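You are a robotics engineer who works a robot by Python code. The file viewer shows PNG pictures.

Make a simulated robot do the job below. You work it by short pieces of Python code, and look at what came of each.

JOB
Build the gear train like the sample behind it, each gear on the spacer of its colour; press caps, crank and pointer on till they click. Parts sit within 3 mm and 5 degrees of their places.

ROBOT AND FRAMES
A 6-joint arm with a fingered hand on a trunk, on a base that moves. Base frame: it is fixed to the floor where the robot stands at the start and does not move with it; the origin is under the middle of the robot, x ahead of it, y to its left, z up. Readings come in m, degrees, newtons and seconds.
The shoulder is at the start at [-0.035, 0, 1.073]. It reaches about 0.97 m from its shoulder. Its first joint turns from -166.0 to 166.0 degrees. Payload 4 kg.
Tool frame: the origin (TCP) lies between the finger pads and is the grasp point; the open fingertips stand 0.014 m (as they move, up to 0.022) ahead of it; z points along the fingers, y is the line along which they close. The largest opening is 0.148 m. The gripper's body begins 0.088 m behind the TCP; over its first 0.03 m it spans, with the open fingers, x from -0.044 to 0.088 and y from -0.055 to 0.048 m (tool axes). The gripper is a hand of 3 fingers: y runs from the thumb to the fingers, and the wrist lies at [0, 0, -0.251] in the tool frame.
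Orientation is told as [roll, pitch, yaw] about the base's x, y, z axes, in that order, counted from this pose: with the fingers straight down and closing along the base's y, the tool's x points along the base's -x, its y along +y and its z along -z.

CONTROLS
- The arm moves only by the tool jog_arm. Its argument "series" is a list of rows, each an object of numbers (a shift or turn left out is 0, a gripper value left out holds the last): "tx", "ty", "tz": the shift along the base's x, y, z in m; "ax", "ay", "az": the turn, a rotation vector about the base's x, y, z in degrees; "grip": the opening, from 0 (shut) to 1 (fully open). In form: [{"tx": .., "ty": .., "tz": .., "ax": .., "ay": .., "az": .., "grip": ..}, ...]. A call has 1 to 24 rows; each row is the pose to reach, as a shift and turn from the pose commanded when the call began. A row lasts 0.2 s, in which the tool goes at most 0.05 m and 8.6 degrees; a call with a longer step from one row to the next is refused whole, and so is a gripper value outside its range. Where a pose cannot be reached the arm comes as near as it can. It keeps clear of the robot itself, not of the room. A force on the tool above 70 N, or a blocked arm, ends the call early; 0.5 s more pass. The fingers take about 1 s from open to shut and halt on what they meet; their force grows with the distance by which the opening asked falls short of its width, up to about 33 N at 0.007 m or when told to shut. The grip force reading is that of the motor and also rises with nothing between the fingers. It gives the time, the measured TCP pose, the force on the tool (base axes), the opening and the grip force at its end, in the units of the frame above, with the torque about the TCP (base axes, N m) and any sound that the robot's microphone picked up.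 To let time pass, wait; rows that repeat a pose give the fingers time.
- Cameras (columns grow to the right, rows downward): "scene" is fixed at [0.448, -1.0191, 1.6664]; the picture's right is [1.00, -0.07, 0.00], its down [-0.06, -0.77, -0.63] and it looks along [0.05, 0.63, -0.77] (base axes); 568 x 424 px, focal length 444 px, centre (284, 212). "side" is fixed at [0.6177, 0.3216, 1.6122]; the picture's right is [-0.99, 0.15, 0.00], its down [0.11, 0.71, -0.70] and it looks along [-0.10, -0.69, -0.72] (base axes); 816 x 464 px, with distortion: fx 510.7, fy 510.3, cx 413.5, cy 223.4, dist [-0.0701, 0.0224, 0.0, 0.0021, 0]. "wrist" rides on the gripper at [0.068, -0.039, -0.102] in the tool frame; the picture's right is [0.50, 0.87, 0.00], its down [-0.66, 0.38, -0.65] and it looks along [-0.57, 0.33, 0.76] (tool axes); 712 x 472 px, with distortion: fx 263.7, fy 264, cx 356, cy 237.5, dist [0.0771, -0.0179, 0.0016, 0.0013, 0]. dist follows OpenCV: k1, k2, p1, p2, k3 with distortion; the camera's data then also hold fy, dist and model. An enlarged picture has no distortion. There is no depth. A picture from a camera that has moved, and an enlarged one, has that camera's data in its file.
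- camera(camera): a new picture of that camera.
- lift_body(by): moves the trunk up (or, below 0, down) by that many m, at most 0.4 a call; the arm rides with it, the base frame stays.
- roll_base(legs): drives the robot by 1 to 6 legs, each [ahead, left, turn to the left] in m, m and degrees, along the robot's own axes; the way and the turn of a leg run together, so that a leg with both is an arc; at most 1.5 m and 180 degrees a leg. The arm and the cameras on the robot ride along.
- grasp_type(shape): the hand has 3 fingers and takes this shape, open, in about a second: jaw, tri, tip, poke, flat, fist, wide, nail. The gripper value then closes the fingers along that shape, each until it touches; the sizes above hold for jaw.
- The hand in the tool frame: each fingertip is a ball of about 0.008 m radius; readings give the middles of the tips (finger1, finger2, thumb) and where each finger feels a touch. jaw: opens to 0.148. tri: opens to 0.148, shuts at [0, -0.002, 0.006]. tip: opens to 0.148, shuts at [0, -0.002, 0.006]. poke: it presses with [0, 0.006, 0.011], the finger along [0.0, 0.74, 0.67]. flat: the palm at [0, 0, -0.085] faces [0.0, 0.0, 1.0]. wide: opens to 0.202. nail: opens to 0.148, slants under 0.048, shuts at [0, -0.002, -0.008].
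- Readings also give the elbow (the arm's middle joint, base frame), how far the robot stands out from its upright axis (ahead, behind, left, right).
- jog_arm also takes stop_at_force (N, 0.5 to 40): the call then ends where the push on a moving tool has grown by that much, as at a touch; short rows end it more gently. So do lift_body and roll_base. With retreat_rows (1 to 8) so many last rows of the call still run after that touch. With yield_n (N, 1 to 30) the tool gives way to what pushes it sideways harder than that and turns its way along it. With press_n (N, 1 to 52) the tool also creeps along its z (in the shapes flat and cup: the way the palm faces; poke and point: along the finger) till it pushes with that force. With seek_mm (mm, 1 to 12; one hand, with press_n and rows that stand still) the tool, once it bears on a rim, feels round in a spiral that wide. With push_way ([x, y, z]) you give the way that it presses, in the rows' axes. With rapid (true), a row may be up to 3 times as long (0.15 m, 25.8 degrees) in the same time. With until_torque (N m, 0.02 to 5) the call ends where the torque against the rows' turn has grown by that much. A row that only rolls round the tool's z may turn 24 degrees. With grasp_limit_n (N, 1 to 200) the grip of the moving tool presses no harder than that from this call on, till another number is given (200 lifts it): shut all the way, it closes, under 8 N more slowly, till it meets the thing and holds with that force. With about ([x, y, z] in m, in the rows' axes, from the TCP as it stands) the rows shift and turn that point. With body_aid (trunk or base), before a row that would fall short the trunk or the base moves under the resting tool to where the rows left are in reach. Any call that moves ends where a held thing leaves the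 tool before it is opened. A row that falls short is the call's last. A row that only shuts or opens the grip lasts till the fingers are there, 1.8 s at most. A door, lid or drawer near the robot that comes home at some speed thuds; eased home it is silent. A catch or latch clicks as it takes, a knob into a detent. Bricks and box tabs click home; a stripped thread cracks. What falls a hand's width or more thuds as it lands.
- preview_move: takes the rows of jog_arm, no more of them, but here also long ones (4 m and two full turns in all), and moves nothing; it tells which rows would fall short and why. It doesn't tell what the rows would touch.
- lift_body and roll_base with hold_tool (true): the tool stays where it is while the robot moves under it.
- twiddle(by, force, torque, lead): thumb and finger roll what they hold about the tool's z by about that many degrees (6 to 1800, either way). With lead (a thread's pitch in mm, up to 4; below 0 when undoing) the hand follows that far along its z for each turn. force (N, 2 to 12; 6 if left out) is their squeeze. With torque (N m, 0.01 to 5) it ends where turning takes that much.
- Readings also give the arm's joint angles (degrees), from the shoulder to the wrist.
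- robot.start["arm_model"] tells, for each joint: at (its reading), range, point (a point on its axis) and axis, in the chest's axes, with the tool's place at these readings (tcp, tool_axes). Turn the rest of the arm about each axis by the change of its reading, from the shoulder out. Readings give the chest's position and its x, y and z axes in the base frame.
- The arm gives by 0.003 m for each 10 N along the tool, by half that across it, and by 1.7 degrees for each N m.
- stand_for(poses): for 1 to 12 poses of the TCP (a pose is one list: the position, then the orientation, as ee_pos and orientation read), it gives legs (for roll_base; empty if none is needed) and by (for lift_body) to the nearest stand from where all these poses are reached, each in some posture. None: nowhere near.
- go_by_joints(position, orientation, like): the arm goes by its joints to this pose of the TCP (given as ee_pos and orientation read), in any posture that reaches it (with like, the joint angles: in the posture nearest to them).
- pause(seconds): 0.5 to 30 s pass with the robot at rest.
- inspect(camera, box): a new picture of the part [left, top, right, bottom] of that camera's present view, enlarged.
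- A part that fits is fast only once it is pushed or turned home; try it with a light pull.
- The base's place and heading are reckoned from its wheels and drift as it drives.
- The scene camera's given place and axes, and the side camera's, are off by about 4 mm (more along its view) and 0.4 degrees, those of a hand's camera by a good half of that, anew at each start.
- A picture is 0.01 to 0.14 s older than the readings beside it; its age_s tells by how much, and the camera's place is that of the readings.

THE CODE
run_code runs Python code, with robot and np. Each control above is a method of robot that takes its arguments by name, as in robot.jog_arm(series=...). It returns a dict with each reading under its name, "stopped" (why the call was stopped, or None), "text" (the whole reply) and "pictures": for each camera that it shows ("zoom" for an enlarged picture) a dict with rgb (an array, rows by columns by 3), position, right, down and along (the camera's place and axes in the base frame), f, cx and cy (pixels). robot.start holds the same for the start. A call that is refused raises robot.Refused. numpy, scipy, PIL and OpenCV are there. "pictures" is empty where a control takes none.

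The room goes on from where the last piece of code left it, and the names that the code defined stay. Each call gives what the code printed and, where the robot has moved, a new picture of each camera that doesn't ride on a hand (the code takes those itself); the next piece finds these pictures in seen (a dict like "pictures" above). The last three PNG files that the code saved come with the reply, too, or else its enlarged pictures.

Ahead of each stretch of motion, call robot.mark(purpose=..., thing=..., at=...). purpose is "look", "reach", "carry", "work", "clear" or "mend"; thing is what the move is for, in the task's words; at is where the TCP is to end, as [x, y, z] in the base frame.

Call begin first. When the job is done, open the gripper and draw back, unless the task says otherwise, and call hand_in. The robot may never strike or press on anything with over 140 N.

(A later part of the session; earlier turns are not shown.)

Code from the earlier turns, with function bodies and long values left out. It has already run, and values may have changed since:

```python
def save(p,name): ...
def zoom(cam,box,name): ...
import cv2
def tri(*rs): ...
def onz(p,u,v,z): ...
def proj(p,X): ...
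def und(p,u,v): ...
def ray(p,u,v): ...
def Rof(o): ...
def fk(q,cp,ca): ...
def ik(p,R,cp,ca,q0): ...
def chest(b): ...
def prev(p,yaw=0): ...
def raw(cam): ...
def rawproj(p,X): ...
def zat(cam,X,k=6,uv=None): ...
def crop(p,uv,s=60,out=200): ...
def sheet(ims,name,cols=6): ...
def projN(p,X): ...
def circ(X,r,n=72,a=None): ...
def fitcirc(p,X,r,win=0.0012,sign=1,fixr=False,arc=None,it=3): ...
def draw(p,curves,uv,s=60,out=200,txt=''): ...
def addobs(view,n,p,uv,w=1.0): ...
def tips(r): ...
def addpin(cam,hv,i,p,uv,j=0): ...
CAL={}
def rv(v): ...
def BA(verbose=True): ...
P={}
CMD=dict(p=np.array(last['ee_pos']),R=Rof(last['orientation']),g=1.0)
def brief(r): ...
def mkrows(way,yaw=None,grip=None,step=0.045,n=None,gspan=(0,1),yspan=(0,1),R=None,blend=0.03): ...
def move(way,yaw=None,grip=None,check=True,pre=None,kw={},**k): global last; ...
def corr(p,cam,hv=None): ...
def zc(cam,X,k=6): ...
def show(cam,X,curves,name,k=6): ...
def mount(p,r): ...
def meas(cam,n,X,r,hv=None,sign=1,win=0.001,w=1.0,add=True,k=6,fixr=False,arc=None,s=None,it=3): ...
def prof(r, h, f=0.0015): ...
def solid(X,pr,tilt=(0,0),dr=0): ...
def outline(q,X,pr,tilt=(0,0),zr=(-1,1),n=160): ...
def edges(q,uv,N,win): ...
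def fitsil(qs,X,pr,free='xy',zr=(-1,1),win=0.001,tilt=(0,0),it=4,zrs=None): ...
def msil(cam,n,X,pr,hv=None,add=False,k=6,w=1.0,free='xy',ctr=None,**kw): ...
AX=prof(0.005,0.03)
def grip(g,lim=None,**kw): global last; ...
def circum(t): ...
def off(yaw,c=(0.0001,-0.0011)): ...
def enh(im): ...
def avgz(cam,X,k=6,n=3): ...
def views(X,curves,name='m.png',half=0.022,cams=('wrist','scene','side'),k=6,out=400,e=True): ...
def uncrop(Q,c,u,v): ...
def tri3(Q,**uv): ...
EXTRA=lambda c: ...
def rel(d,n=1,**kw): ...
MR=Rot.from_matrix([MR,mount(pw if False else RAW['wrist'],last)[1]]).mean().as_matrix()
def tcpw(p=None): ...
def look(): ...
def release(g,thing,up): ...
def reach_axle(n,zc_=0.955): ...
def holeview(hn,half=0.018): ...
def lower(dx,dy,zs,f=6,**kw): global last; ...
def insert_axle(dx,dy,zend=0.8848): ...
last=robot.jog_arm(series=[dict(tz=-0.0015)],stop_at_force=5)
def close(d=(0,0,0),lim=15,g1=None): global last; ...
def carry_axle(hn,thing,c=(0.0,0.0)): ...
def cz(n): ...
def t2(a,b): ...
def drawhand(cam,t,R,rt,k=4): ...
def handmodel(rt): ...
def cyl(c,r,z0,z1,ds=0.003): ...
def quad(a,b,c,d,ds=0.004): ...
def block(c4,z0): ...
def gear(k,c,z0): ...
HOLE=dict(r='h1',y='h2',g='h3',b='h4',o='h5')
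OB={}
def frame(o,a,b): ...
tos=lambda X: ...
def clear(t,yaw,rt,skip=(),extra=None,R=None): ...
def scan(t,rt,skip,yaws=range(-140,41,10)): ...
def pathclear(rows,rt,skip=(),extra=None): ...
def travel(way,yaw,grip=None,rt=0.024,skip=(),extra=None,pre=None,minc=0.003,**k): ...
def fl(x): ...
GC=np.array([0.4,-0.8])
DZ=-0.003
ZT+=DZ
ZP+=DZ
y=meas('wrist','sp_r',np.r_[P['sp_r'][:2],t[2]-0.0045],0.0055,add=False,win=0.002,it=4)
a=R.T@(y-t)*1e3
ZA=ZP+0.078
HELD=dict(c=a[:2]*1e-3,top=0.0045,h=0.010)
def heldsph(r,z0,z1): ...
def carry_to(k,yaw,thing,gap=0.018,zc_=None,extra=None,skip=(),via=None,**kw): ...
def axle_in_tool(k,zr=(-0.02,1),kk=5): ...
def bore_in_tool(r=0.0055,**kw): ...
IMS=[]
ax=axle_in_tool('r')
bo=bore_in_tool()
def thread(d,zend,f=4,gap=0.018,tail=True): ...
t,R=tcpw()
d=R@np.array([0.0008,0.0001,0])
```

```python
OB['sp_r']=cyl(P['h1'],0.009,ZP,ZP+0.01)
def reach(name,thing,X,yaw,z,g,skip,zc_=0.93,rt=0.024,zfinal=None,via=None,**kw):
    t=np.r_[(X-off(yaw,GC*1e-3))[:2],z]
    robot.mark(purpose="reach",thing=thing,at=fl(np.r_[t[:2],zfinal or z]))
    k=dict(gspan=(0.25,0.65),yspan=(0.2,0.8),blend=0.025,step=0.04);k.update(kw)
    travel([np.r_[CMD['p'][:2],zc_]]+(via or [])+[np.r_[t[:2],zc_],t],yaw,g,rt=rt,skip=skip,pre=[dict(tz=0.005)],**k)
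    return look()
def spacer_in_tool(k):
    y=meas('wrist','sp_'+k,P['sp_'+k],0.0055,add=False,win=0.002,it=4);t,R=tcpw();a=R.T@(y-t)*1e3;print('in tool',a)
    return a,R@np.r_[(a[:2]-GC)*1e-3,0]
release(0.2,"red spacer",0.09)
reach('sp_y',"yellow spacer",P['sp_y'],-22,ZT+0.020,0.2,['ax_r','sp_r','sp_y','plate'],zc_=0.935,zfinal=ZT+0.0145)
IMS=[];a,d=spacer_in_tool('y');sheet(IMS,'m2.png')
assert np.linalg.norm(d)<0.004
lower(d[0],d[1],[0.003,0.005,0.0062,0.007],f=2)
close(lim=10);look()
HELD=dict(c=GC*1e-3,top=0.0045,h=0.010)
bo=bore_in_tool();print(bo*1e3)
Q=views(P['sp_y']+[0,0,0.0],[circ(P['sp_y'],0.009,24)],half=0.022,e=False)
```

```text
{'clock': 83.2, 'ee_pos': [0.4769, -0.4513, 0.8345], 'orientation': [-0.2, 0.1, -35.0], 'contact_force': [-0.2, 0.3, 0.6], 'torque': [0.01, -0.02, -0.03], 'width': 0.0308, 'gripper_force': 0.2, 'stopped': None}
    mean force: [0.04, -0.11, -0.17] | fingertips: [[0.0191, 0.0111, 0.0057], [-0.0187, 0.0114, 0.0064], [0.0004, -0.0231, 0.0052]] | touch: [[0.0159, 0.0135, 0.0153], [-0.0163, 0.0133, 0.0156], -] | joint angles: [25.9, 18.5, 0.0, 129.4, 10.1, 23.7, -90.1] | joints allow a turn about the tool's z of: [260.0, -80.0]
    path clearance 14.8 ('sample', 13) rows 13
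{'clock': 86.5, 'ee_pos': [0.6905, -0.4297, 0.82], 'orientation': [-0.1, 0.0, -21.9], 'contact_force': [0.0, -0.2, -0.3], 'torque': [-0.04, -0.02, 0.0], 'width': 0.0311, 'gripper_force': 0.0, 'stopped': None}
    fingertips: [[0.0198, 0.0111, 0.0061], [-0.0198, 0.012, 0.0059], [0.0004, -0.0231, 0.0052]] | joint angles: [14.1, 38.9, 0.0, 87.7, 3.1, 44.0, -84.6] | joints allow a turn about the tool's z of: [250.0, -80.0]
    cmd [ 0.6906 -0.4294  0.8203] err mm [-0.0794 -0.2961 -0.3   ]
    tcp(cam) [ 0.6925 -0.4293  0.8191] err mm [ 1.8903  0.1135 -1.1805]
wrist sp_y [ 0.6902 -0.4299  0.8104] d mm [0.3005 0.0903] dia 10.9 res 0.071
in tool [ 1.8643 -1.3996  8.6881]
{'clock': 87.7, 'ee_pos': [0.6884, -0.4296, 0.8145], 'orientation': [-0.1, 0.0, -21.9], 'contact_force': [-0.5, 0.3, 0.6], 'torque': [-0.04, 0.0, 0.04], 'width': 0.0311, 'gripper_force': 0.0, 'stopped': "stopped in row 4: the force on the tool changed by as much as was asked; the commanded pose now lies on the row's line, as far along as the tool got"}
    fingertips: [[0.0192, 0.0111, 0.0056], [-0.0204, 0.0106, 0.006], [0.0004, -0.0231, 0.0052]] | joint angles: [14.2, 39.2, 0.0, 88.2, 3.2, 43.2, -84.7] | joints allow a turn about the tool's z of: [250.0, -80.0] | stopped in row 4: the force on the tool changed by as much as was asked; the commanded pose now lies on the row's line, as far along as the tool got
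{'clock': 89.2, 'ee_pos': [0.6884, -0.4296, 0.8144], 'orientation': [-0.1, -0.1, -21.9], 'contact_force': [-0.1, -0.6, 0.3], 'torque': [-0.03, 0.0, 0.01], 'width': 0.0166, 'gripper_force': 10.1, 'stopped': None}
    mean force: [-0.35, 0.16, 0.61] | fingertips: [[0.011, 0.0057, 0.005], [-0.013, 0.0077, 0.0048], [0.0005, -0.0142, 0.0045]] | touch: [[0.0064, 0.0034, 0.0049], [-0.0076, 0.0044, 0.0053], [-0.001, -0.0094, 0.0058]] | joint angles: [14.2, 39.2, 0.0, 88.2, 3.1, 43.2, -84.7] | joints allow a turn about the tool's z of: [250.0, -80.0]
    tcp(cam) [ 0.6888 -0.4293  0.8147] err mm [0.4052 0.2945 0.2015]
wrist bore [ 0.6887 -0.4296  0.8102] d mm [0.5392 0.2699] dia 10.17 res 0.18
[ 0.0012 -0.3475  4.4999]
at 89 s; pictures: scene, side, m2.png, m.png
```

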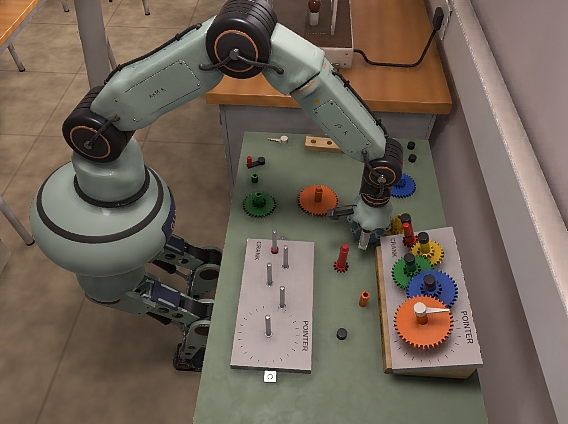

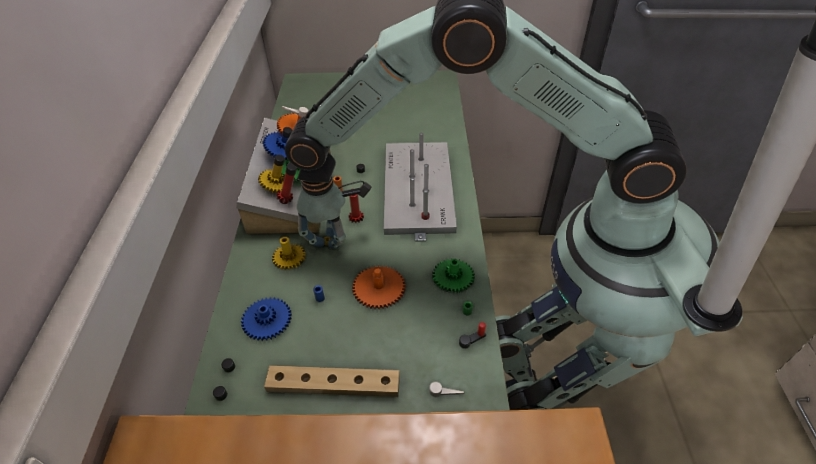

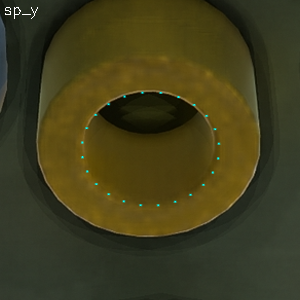

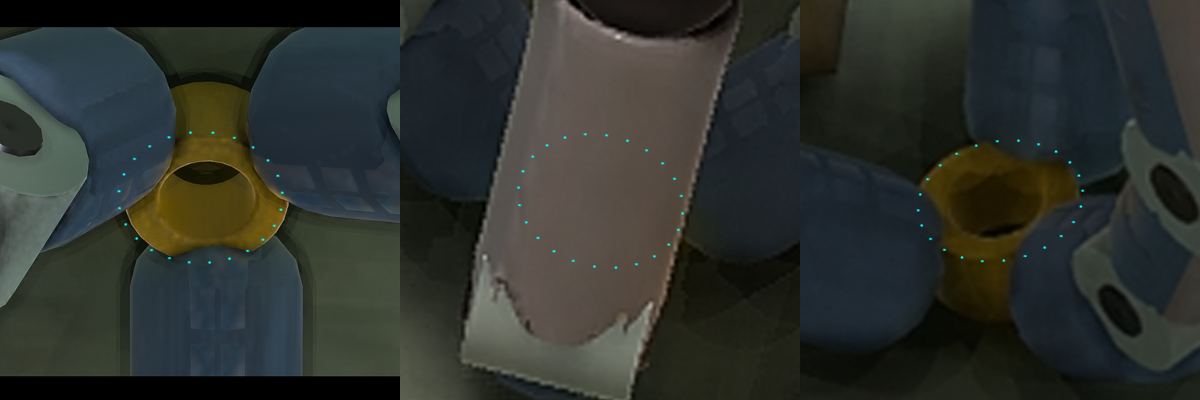

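```python
del OB['sp_y'];HELD['c']=np.array([0.0003,-0.0006])
carry_to('y',20,"yellow spacer onto the second axle",yspan=(0.3,0.9))
IMS=[];ax=axle_in_tool('y');bo=bore_in_tool();print(ax*1e3,bo*1e3);sheet(IMS,'m2.png')
Q=views(np.r_[P['h2'][:2],ZA+0.015],[circ(np.r_[P['h2'][:2],ZA],0.005,16)],half=0.025,e=False)
```

```text
path clearance 15.1 ('sample', 2) rows 11
{'clock': 92.3, 'ee_pos': [0.4983, -0.4936, 0.9327], 'orientation': [-0.2, -0.1, 20.0], 'contact_force': [-0.6, 0.7, 0.3], 'torque': [0.04, 0.03, 0.03], 'width': 0.016, 'gripper_force': 9.8, 'stopped': None}
    fingertips: [[0.011, 0.0057, 0.005], [-0.013, 0.0071, 0.0055], [0.0005, -0.0142, 0.0045]] | touch: [[0.006, 0.0039, 0.0052], [-0.0084, 0.0033, 0.0056], [-0.0014, -0.0089, 0.0051]] | joint angles: [31.1, 10.4, 0.0, 119.4, 7.6, 42.0, -146.7] | joints allow a turn about the tool's z of: [320.0, -20.0]
    cmd [ 0.4975 -0.4937  0.9308] err mm [0.8159 0.0547 1.9   ]
    tcp(cam) [ 0.4976 -0.4942  0.9322] err mm [ 0.0723 -0.5325  1.3599]
wrist ax_y [ 0.4977 -0.4946  0.8983] d mm [ 0.2504 -0.3066  0.    ] tilt [0. 0.] dr 0.0 res 0.049
wrist bore [ 0.4975 -0.4941  0.9277] d mm [-0.0125  0.7082] dia 11.37 res 0.123
[ 0.1534 -0.415  33.8597] [0.0708 0.07   4.4999]
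at 92 s; pictures: scene, side, m2.png, m.png
```

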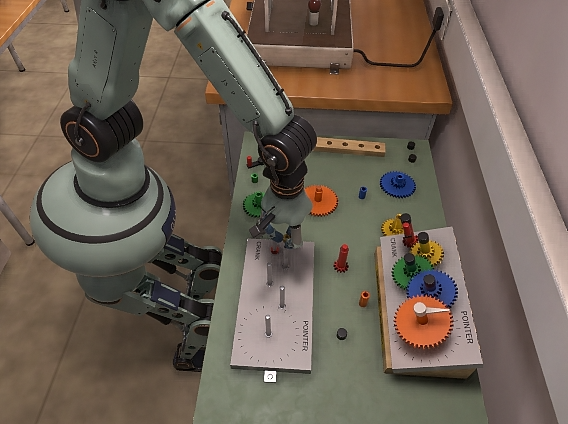

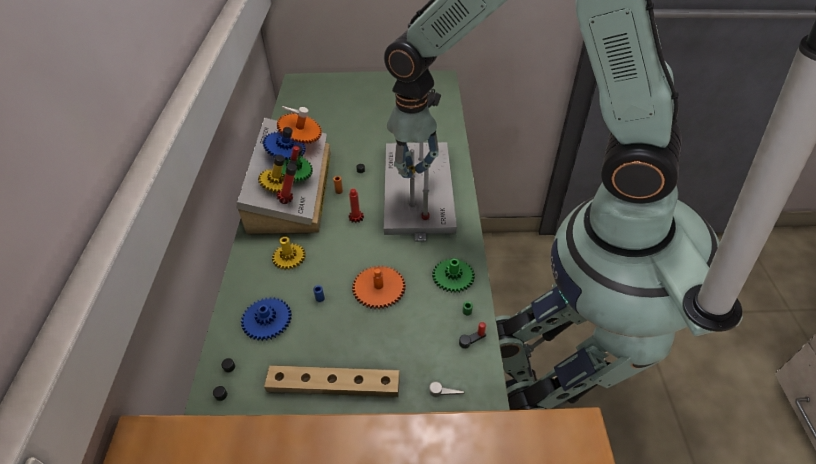

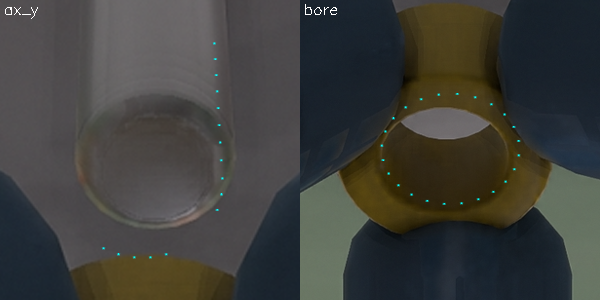

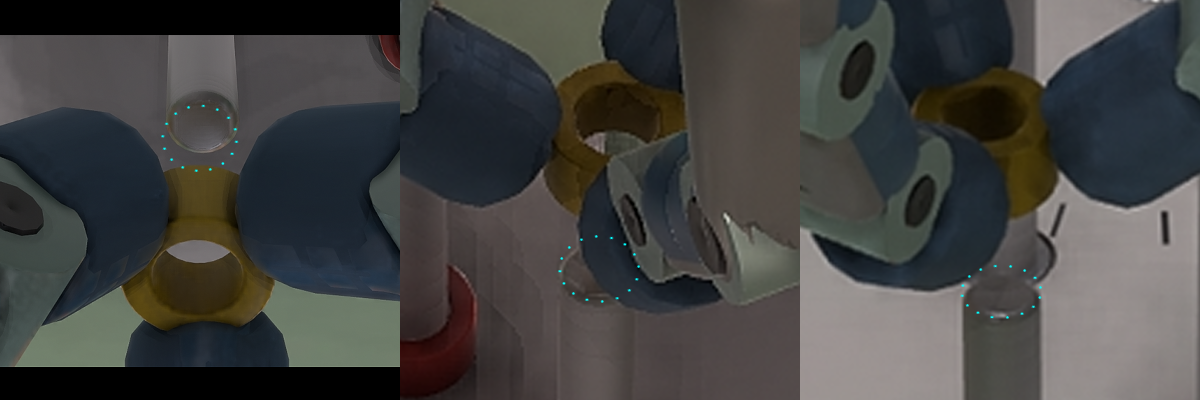

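```python
s_,e=tri3(Q,scene=(619,116),side=(985,110));a_,e2=tri3(Q,scene=(598,274),side=(1002,296))
print(s_,e,a_,e2,(a_-s_)*1e3)
t,R=tcpw()
print('wrist: bore',R.T@(onz(Q['wrist'][1],*uncrop(Q,'wrist',199,277),t[2]-0.0045)-t)*1e3,'axle',R.T@(onz(Q['wrist'][1],*uncrop(Q,'wrist',202,128),t[2]-0.0045+(a_-s_)[2])-t)*1e3)
```

```text
[ 0.4995 -0.493   0.9292] [np.float64(0.00014056119916404876), np.float64(0.00014056119916389554)] [ 0.4972 -0.4945  0.8973] [np.float64(2.1571742907957927e-05), np.float64(2.1571742907912668e-05)] [ -2.2648  -1.5185 -31.8901]
wrist: bore [-0.8955  0.3162  4.5022] axle [ 0.6405  0.2221 36.3878]
at 92 s; pictures: none, as the robot has not moved
```

```python
ZA=ZP+0.077
thread([-0.0016,-0.0008],ZP+0.0135,gap=0.021)
look()
Q=views(np.r_[P['h2'][:2],ZP+0.008],[circ(P['h2']+[0,0,0.01],0.009,16)],half=0.025,e=False)
```

```text
{'clock': 97.0, 'ee_pos': [0.4967, -0.4953, 0.8343], 'orientation': [-0.2, -0.1, 20.0], 'contact_force': [0.0, -0.5, -0.2], 'torque': [-0.01, -0.01, 0.0], 'width': 0.0161, 'gripper_force': 9.9, 'stopped': None}
    fingertips: [[0.011, 0.0057, 0.005], [-0.013, 0.0071, 0.0055], [0.0005, -0.0142, 0.0045]] | touch: [[0.006, 0.0042, 0.0049], [-0.008, 0.004, 0.0045], [-0.0007, -0.0092, 0.005]] | joint angles: [30.1, 22.2, 0.0, 122.3, 10.6, 27.4, -149.5] | joints allow a turn about the tool's z of: [320.0, -20.0]
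    tcp(cam) [ 0.4968 -0.494   0.8342] err mm [0.92   0.4116 0.3867]
at 97 s; pictures: scene, side, m.png
```

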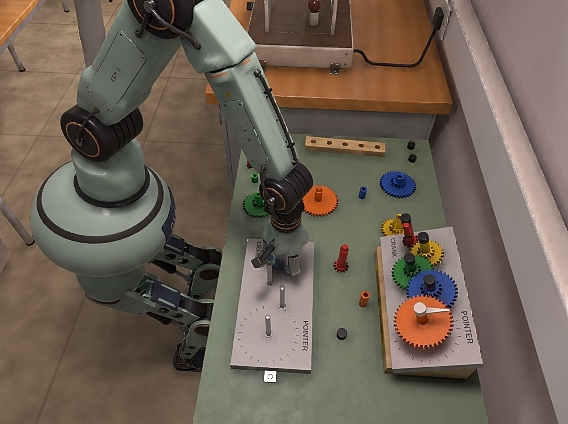

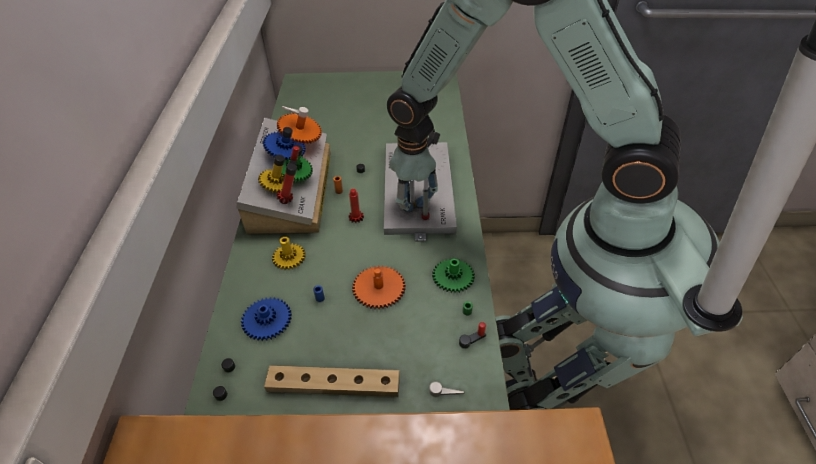

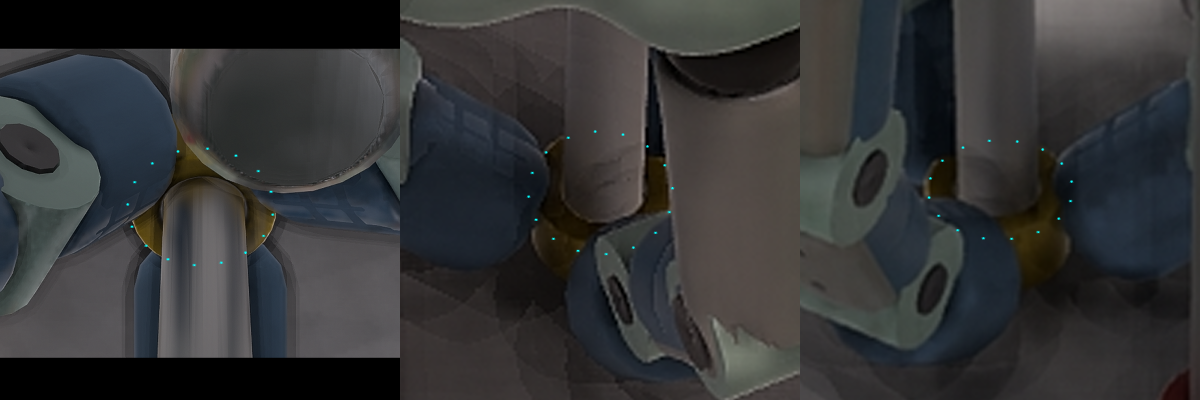

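```python
OB['sp_y']=cyl(P['h2'],0.009,ZP,ZP+0.01)
release(0.2,"yellow spacer",0.09)
reach('sp_g',"green spacer",P['sp_g'],-13,ZT+0.018,0.2,['ax_y','sp_y','sp_g','plate'],zc_=0.93)
IMS=[];a,d=spacer_in_tool('g');sheet(IMS,'m2.png')
assert np.linalg.norm(d)<0.004
close(d*0.8,lim=12);look()
Q=views(P['sp_g']+[0,0,-0.005],[circ(P['sp_g'],0.009,24)],half=0.025,e=False,k=5)
```

```text
{'clock': 97.9, 'ee_pos': [0.4967, -0.4953, 0.8344], 'orientation': [-0.2, -0.1, 20.0], 'contact_force': [-0.3, 0.3, 0.7], 'torque': [0.02, 0.0, -0.02], 'width': 0.0301, 'gripper_force': 0.1, 'stopped': None}
    mean force: [0.15, -0.19, -0.02] | fingertips: [[0.0192, 0.0116, 0.0045], [-0.0202, 0.011, 0.0061], [-0.0004, -0.0217, 0.0066]] | touch: [-, -, [0.0012, -0.0248, 0.0149]] | joint angles: [30.1, 22.1, 0.0, 122.3, 10.6, 27.4, -149.5] | joints allow a turn about the tool's z of: [320.0, -20.0]
    path clearance 10.6 ('g_g', 15) rows 15
{'clock': 101.6, 'ee_pos': [0.4367, -0.2101, 0.8192], 'orientation': [-0.1, -0.2, -13.0], 'contact_force': [-0.5, 0.7, -0.6], 'torque': [0.03, 0.0, -0.01], 'width': 0.0314, 'gripper_force': 0.1, 'stopped': None}
    fingertips: [[0.0199, 0.0118, 0.0063], [-0.0202, 0.011, 0.0061], [0.0002, -0.0227, 0.0055]] | joint angles: [-15.3, 15.6, 0.0, 141.5, -11.5, 13.8, -51.1] | joints allow a turn about the tool's z of: [220.0, -120.0]
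    cmd [ 0.4376 -0.2097  0.8183] err mm [-0.8877 -0.4166  0.9   ]
    tcp(cam) [ 0.4377 -0.2092  0.819 ] err mm [0.1005 0.5253 0.7343]
wrist sp_g [ 0.4375 -0.21    0.8208] d mm [0.4468 0.3778] dia 11.33 res 0.078
in tool [ 0.0215 -0.8692 -1.745 ]
{'clock': 103.0, 'ee_pos': [0.4369, -0.2101, 0.8196], 'orientation': [-0.1, -0.3, -13.0], 'contact_force': [0.0, 0.1, 0.5], 'torque': [-0.02, 0.0, 0.0], 'width': 0.0162, 'gripper_force': 11.7, 'stopped': None}
    mean force: [0.01, 0.07, 0.37] | fingertips: [[0.0125, 0.0068, 0.005], [-0.0114, 0.0072, 0.0061], [-0.0003, -0.0131, 0.0047]] | touch: [[0.0084, 0.0024, 0.0047], [-0.0068, 0.0035, 0.0051], [0.0002, -0.009, 0.0058]] | joint angles: [-15.2, 15.5, 0.0, 141.5, -11.5, 13.8, -51.1] | joints allow a turn about the tool's z of: [220.0, -120.0]
    tcp(cam) [ 0.4378 -0.2093  0.8194] err mm [0.2547 0.4238 1.0829]
at 103 s; pictures: scene, side, m2.png, m.png
```

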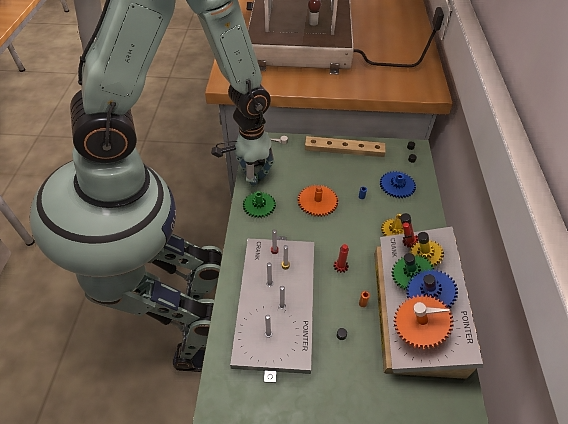

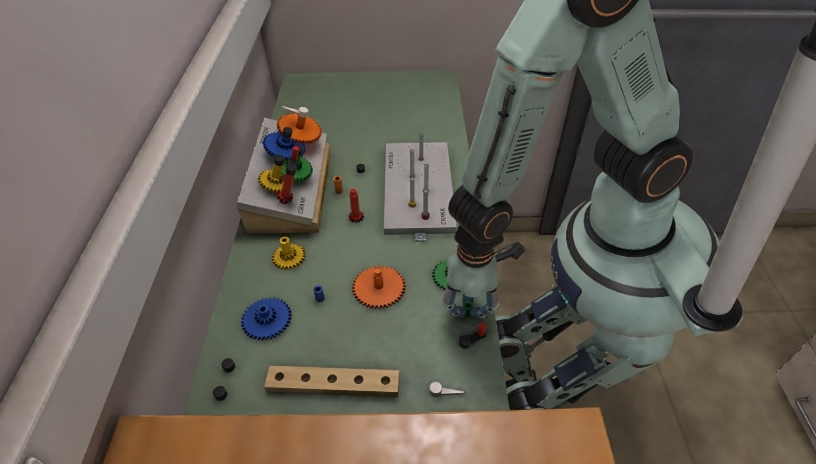

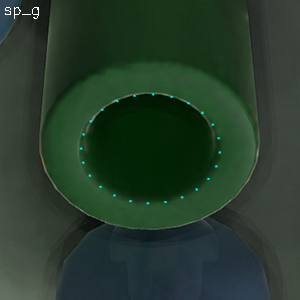

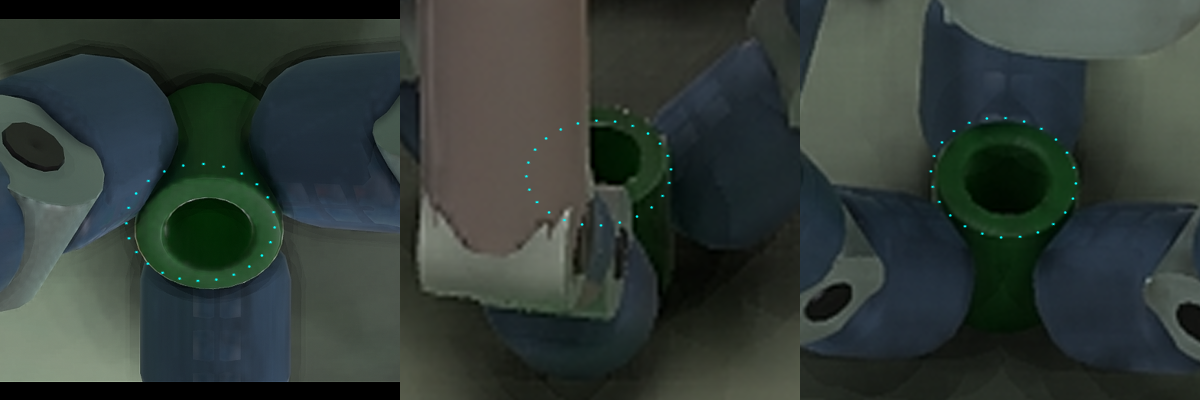

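```python
del OB['sp_g'];HELD=dict(c=np.array([0.0006,-0.0006]),top=-0.0028,h=0.020)
carry_to('g',-40,"green spacer onto the middle axle",gap=0.016,yspan=(0.2,0.9))
def hoverviews(k,dz=0.018,half=0.028):
    t,R=tcpw()
    return views(np.r_[P[HOLE[k]][:2],ZA+dz],[circ(np.r_[P[HOLE[k]][:2],ZA-0.001],0.005,12)],half=half,e=True,k=5)
Q=hoverviews('g')
```

```text
path clearance 15.1 ('ax_g', 15) rows 14
{'clock': 106.6, 'ee_pos': [0.4614, -0.5358, 0.9313], 'orientation': [0.0, 0.0, -39.9], 'contact_force': [0.4, 0.3, 0.0], 'torque': [0.02, -0.02, 0.0], 'width': 0.0154, 'gripper_force': 11.9, 'stopped': None}
    fingertips: [[0.0111, 0.0072, 0.0051], [-0.0124, 0.0055, 0.0048], [0.0001, -0.0154, 0.0041]] | touch: [[0.0082, 0.0027, 0.0049], [-0.0077, 0.0023, 0.0055], [-0.0003, -0.0098, 0.0055]] | joint angles: [39.1, 10.5, 0.0, 120.7, 9.2, 41.8, -96.1] | joints allow a turn about the tool's z of: [260.0, -70.0]
    cmd [ 0.4607 -0.5349  0.9305] err mm [ 0.6665 -0.866   0.8   ]
    tcp(cam) [ 0.4617 -0.5354  0.9316] err mm [ 0.9289 -0.5013  1.0566]
at 107 s; pictures: scene, side, m.png
```

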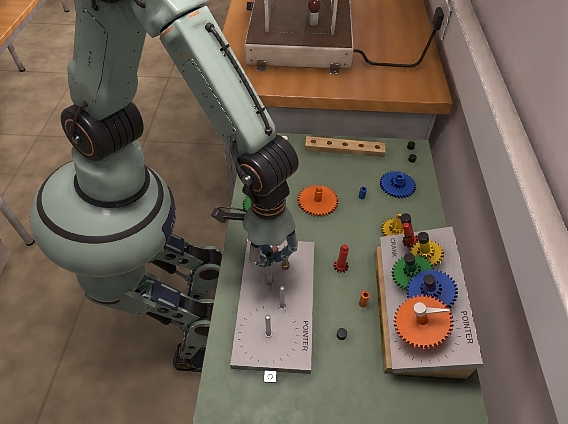

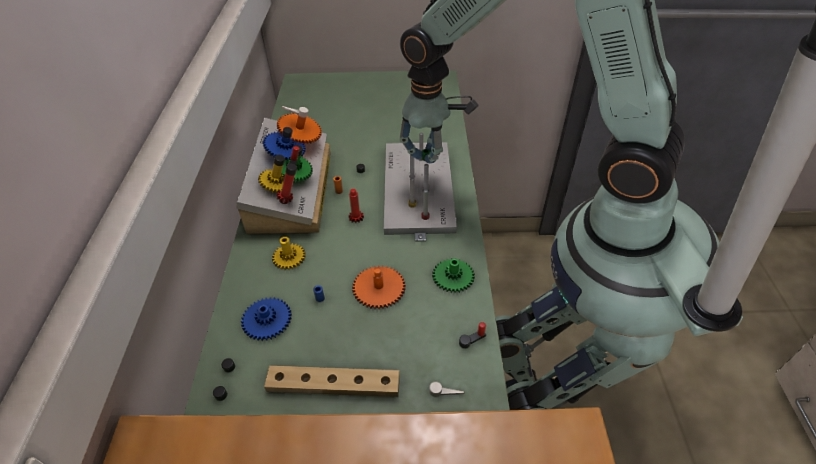

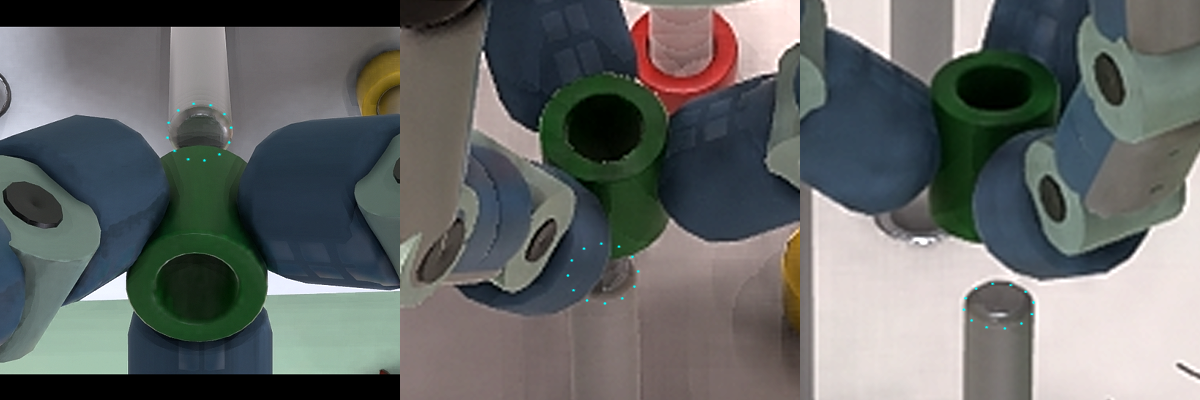

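```python
def offs(Q,s,a):
    s_,e=tri3(Q,scene=s[0],side=s[1]);a_,e2=tri3(Q,scene=a[0],side=a[1]);d=a_-s_
    t,R=tcpw();print('part',s_,'axle',a_,'offset mm',d*1e3,'resid',np.round([e[0]*1e3,e2[0]*1e3],2),'part-CMD',(s_-CMD['p'])*1e3)
    return s_,a_,d
s_,a_,d=offs(Q,[(604,128),(994,87)],[(603,271),(999,299)])
assert np.linalg.norm(d[:2])<0.003
gap=s_[2]-0.020-a_[2]
thread(d,CMD['p'][2]-(s_[2]-0.020-ZP)+0.0003,gap=gap)
look()
Q=views(np.r_[P['h3'][:2],ZP+0.012],[circ(P['h3']+[0,0,0.02],0.009,16)],half=0.025,e=False)
```

```text
part [ 0.4608 -0.5359  0.9346] axle [ 0.4598 -0.5353  0.8973] offset mm [ -0.9543   0.5693 -37.3466] resid [0.05 0.09] part-CMD [ 0.0446 -0.9298  4.1497]
{'clock': 111.2, 'ee_pos': [0.4594, -0.5336, 0.8373], 'orientation': [-0.1, -0.1, -39.9], 'contact_force': [0.6, -0.5, 2.7], 'torque': [0.01, 0.04, 0.0], 'width': 0.0149, 'gripper_force': 12.0, 'stopped': None}
    fingertips: [[0.0122, 0.0055, 0.0042], [-0.0124, 0.0055, 0.0048], [-0.0003, -0.0154, 0.0059]] | touch: [[0.0083, 0.0021, 0.0049], [-0.0077, 0.002, 0.0049], [0.0, -0.0098, 0.0049]] | joint angles: [37.6, 21.7, 0.0, 123.8, 12.8, 27.4, -99.0] | joints allow a turn about the tool's z of: [270.0, -70.0]
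    tcp(cam) [ 0.4614 -0.5338  0.8378] err mm [1.6362 0.5919 1.3   ]
at 111 s; pictures: scene, side, m.png
```

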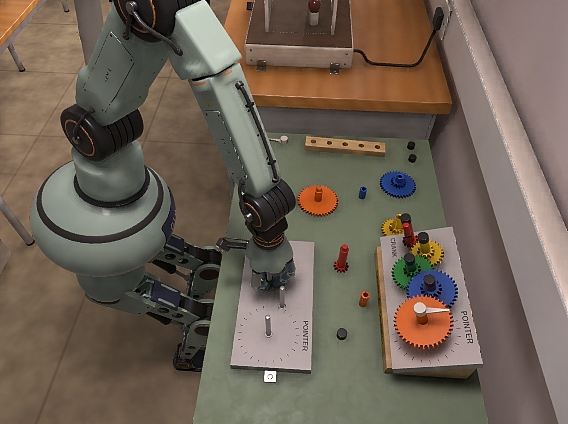

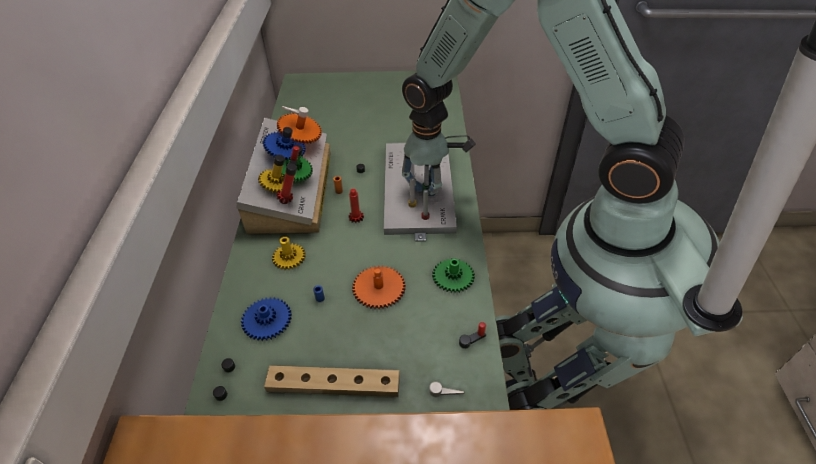

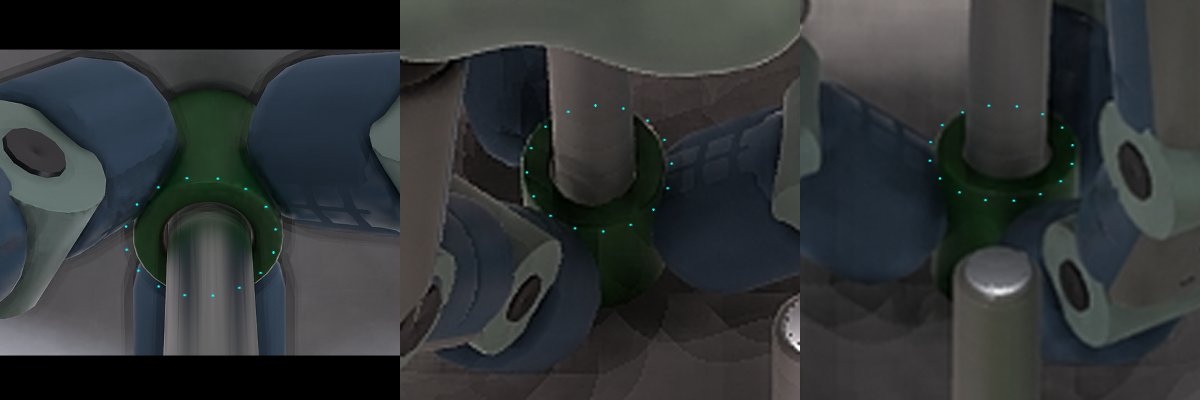

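```python
OB['sp_g']=cyl(P['h3'],0.009,ZP,ZP+0.02)
release(0.2,"green spacer",0.09)
reach('sp_b',"blue spacer",P['sp_b'],-62,ZT+0.025,0.2,['ax_g','sp_g','sp_b','plate'],zc_=0.93)
IMS=[];a,d=spacer_in_tool('b');sheet(IMS,'m2.png')
assert np.linalg.norm(d)<0.004
close(d*0.8,lim=12)
assert 0.012<last['width']<0.019
del OB['sp_b'];HELD=dict(c=np.array([0.0004,-0.0008]),top=-0.006,h=0.030)
carry_to('b',-92,"blue spacer onto the fourth axle",gap=0.014,yspan=(0.2,0.9))
Q=hoverviews('b',dz=0.022,half=0.032)
```

```text
{'clock': 112.3, 'ee_pos': [0.4606, -0.5347, 0.8371], 'orientation': [0.0, -0.1, -39.9], 'contact_force': [0.1, 0.4, 0.5], 'torque': [0.02, 0.0, 0.01], 'width': 0.0315, 'gripper_force': 0.1, 'stopped': None}
    mean force: [0.1, 0.03, 1.14] | fingertips: [[0.0205, 0.0103, 0.005], [-0.0201, 0.0108, 0.0052], [-0.0006, -0.0229, 0.0057]] | joint angles: [37.6, 21.8, 0.0, 123.8, 12.9, 27.3, -99.1] | joints allow a turn about the tool's z of: [270.0, -70.0]
    path clearance 16.2 ('ax_y', 5) rows 16
{'clock': 116.1, 'ee_pos': [0.712, -0.2849, 0.8266], 'orientation': [-0.2, 0.0, -62.0], 'contact_force': [-0.5, 0.4, 0.2], 'torque': [-0.01, -0.04, -0.03], 'width': 0.0316, 'gripper_force': 0.0, 'stopped': None}
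    fingertips: [[0.0205, 0.0103, 0.005], [-0.0199, 0.0122, 0.0049], [-0.0006, -0.0229, 0.0057]] | joint angles: [-0.6, 38.6, 0.0, 86.5, -0.3, 45.4, -27.6] | joints allow a turn about the tool's z of: [200.0, -140.0]
    cmd [ 0.7126 -0.2851  0.8253] err mm [-0.6024  0.2112  1.3   ]
    tcp(cam) [ 0.7137 -0.2856  0.8266] err mm [ 1.1436 -0.46    1.3242]
wrist sp_b [ 0.7135 -0.2854  0.8306] d mm [ 1.7536 -0.2273] dia 10.83 res 0.084
in tool [ 0.3093 -0.157  -3.9434]
{'clock': 117.7, 'ee_pos': [0.7119, -0.2848, 0.8267], 'orientation': [-0.2, 0.0, -62.0], 'contact_force': [-1.2, 0.1, 1.0], 'torque': [0.0, -0.02, 0.02], 'width': 0.0146, 'gripper_force': 11.9, 'stopped': None}
    mean force: [0.07, 0.3, 0.49] | fingertips: [[0.013, 0.0074, 0.0044], [-0.0134, 0.0085, 0.0051], [-0.0001, -0.0128, 0.0055]] | touch: [[0.0078, 0.0054, 0.0051], [-0.0093, 0.0057, 0.0051], [-0.0006, -0.0057, 0.0048]] | joint angles: [-0.6, 38.5, 0.0, 86.6, -0.3, 45.3, -27.6] | joints allow a turn about the tool's z of: [200.0, -140.0]
    path clearance 13.0 ('ax_b', 16) rows 15
{'clock': 121.5, 'ee_pos': [0.4837, -0.5915, 0.9367], 'orientation': [0.1, -0.1, -91.9], 'contact_force': [0.2, 1.2, 0.4], 'torque': [-0.01, -0.04, -0.03], 'width': 0.0147, 'gripper_force': 11.7, 'stopped': None}
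    fingertips: [[0.0134, 0.0082, 0.0049], [-0.0134, 0.0085, 0.0051], [-0.0005, -0.0114, 0.0047]] | touch: [[0.0079, 0.0069, 0.0051], [-0.0091, 0.0046, 0.0042], [0.0002, -0.006, 0.0047]] | joint angles: [43.0, 16.6, 0.0, 110.2, 9.1, 46.3, -47.3] | joints allow a turn about the tool's z of: [220.0, -120.0]
    cmd [ 0.4835 -0.5912  0.9353] err mm [ 0.2434 -0.2855  1.4   ]
    tcp(cam) [ 0.4848 -0.592   0.9362] err mm [ 1.3792 -0.8162  0.9337]
at 121 s; pictures: scene, side, m2.png, m.png
```

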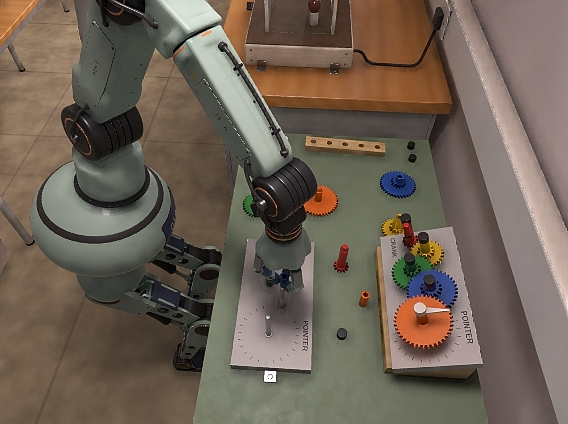

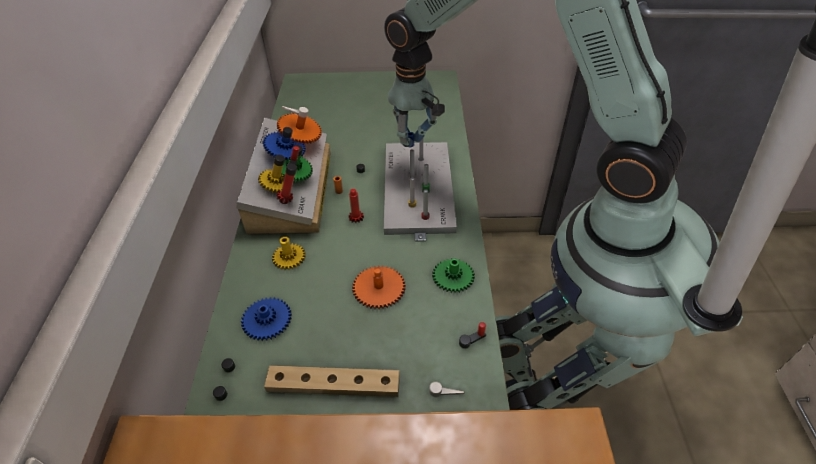

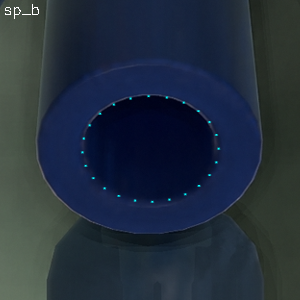

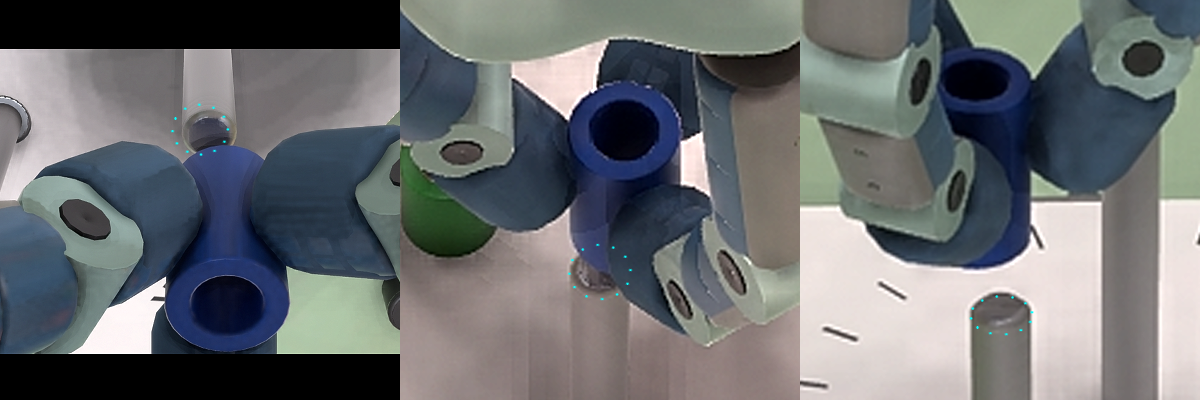

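```python
s_,a_,d=offs(Q,[(624,129),(976,77)],[(599,269),(1001,309)])
def overlay(Q,curves,name='m.png',cams=('wrist','scene','side')):
    ims=[]
    for c in cams:
        q=Q[c][1];M=Q[c+'M'];im=enh(cv2.warpAffine(q['rgb'],M,(400,400),flags=cv2.INTER_CUBIC)).copy()
        for C in curves:
            for a in projN(q,C)@M[:,:2].T+M[:,2]: cv2.circle(im,(int(round(a[0]*16)),int(round(a[1]*16))),10,(0,255,255),-1,cv2.LINE_AA,4)
        ims.append(im)
    sheet(ims,name,len(cams))
overlay(Q,[circ(s_,0.009,24),circ(s_-[0,0,0.030],0.009,24)])
```

```text
part [ 0.4862 -0.592   0.9429] axle [ 0.4826 -0.5909  0.8974] offset mm [ -3.5898   1.021  -45.462 ] resid [0.04 0.04] part-CMD [ 2.7213 -0.7553  7.5501]
at 121 s; pictures: m.png
```

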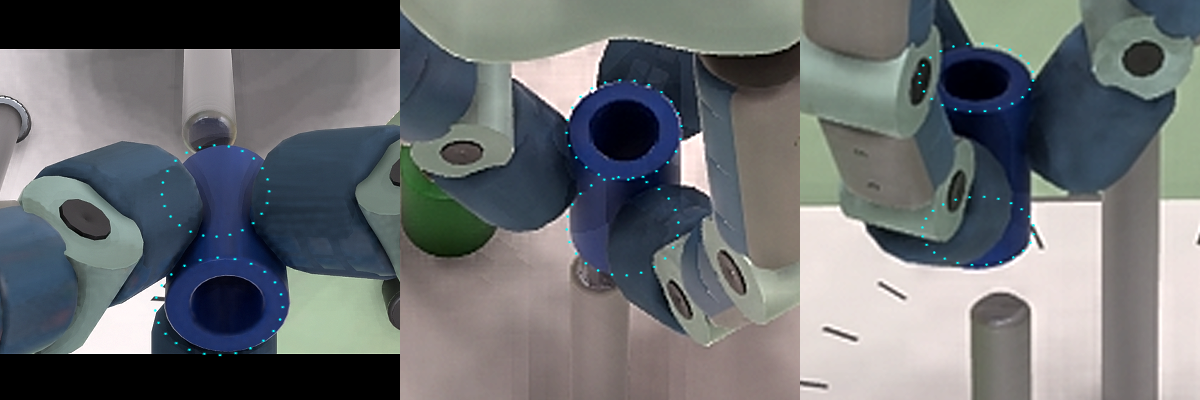

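```python
gap=s_[2]-0.030-a_[2]
thread(d+[0,-0.0002,0],CMD['p'][2]-(s_[2]-0.030-ZP)+0.0005,gap=gap)
look()
Q=views(np.r_[P['h4'][:2],ZP+0.02],[circ(P['h4']+[0,0,0.03],0.009,16)],half=0.028,e=False,k=5)
```

```text
{'clock': 125.9, 'ee_pos': [0.48, -0.5901, 0.8452], 'orientation': [0.0, -0.2, -91.9], 'contact_force': [-0.4, -0.9, 2.7], 'torque': [0.0, 0.0, 0.01], 'width': 0.0151, 'gripper_force': 11.9, 'stopped': None}
    fingertips: [[0.0117, 0.0075, 0.0051], [-0.0134, 0.0085, 0.0051], [-0.0005, -0.0114, 0.0047]] | touch: [[0.008, 0.0059, 0.005], [-0.0087, 0.005, 0.005], [-0.0002, -0.0048, 0.0054]] | joint angles: [41.7, 26.0, 0.0, 113.7, 11.5, 33.4, -49.3] | joints allow a turn about the tool's z of: [220.0, -120.0]
    tcp(cam) [ 0.4811 -0.5915  0.845 ] err mm [ 1.1976 -1.0825  1.7879]
at 126 s; pictures: scene, side, m.png
```

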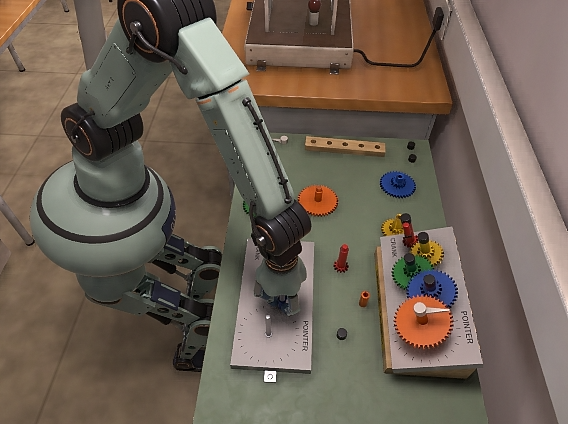

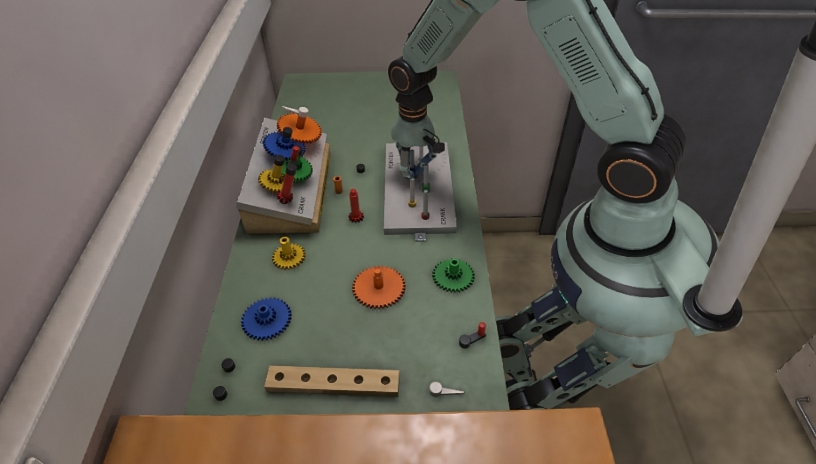

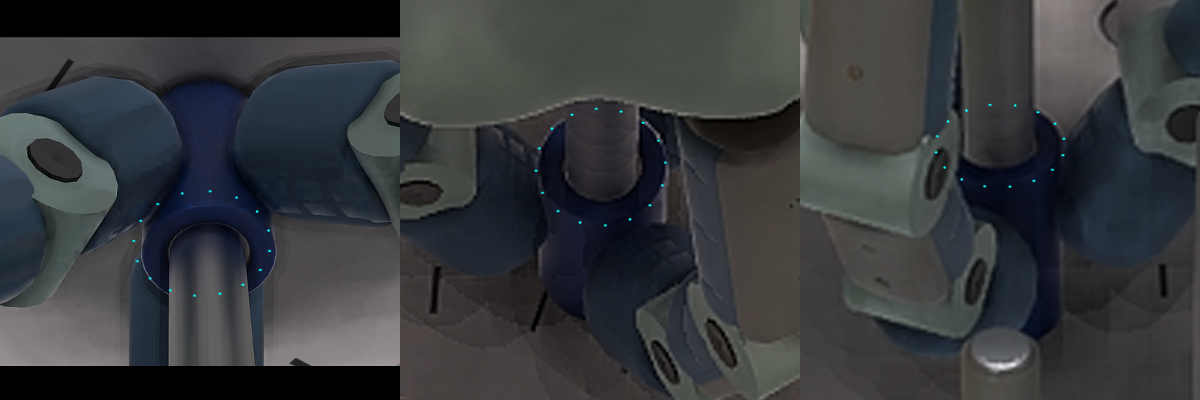

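```python
CAL['wrist'][0]-=0.00055
GC=np.array([0.2,-1.0])
OB['sp_b']=cyl(P['h4'],0.009,ZP,ZP+0.03)
CMD['p']=CMD['p']+[0.0005,-0.0003,0.001]
release(0.2,"blue spacer",0.08)
reach('sp_o',"orange spacer",P['sp_o'],-98,ZT+0.036,0.2,['ax_b','sp_o','sp_b','plate'],zc_=0.935,step=0.035)
IMS=[];a,d=spacer_in_tool('o');sheet(IMS,'m2.png')
Q=views(P['sp_o']+[0,0,0.01],[circ(P['sp_o'],0.009,24)],half=0.06,e=False,k=4)
```

```text
{'clock': 127.1, 'ee_pos': [0.4799, -0.5901, 0.8448], 'orientation': [0.0, -0.2, -91.9], 'contact_force': [-0.1, -0.2, 0.8], 'torque': [-0.02, 0.03, 0.01], 'width': 0.0294, 'gripper_force': 0.0, 'stopped': None}
    mean force: [-0.06, -0.07, 0.85] | fingertips: [[0.0198, 0.0121, 0.0058], [-0.0208, 0.0119, 0.0053], [0.0002, -0.0218, 0.006]] | joint angles: [41.7, 26.1, 0.0, 113.7, 11.5, 33.3, -49.3] | joints allow a turn about the tool's z of: [220.0, -120.0]
    path clearance 6.2 ('sample', 13) rows 13
{'clock': 130.2, 'ee_pos': [0.6591, -0.589, 0.8361], 'orientation': [0.0, 0.1, -97.9], 'contact_force': [-0.7, -0.7, -0.2], 'torque': [-0.03, 0.01, -0.01], 'width': 0.0286, 'gripper_force': 0.0, 'stopped': None}
    fingertips: [[0.0198, 0.0121, 0.0058], [-0.0208, 0.0119, 0.0053], [0.0002, -0.0218, 0.006]] | joint angles: [30.1, 42.2, 0.0, 79.6, 6.3, 49.9, -26.3] | joints allow a turn about the tool's z of: [190.0, -140.0]
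    cmd [ 0.6587 -0.5879  0.8363] err mm [ 0.382  -1.0536 -0.2   ]
    tcp(cam) [ 0.6591 -0.5877  0.8356] err mm [ 0.3469  0.2266 -0.6703]
wrist sp_o [ 0.6582 -0.5875  0.8406] d mm [0.4558 0.1305] dia 10.67 res 0.081
in tool [ 0.1249 -0.8688 -4.9934]
at 130 s; pictures: scene, side, m2.png, m.png
```

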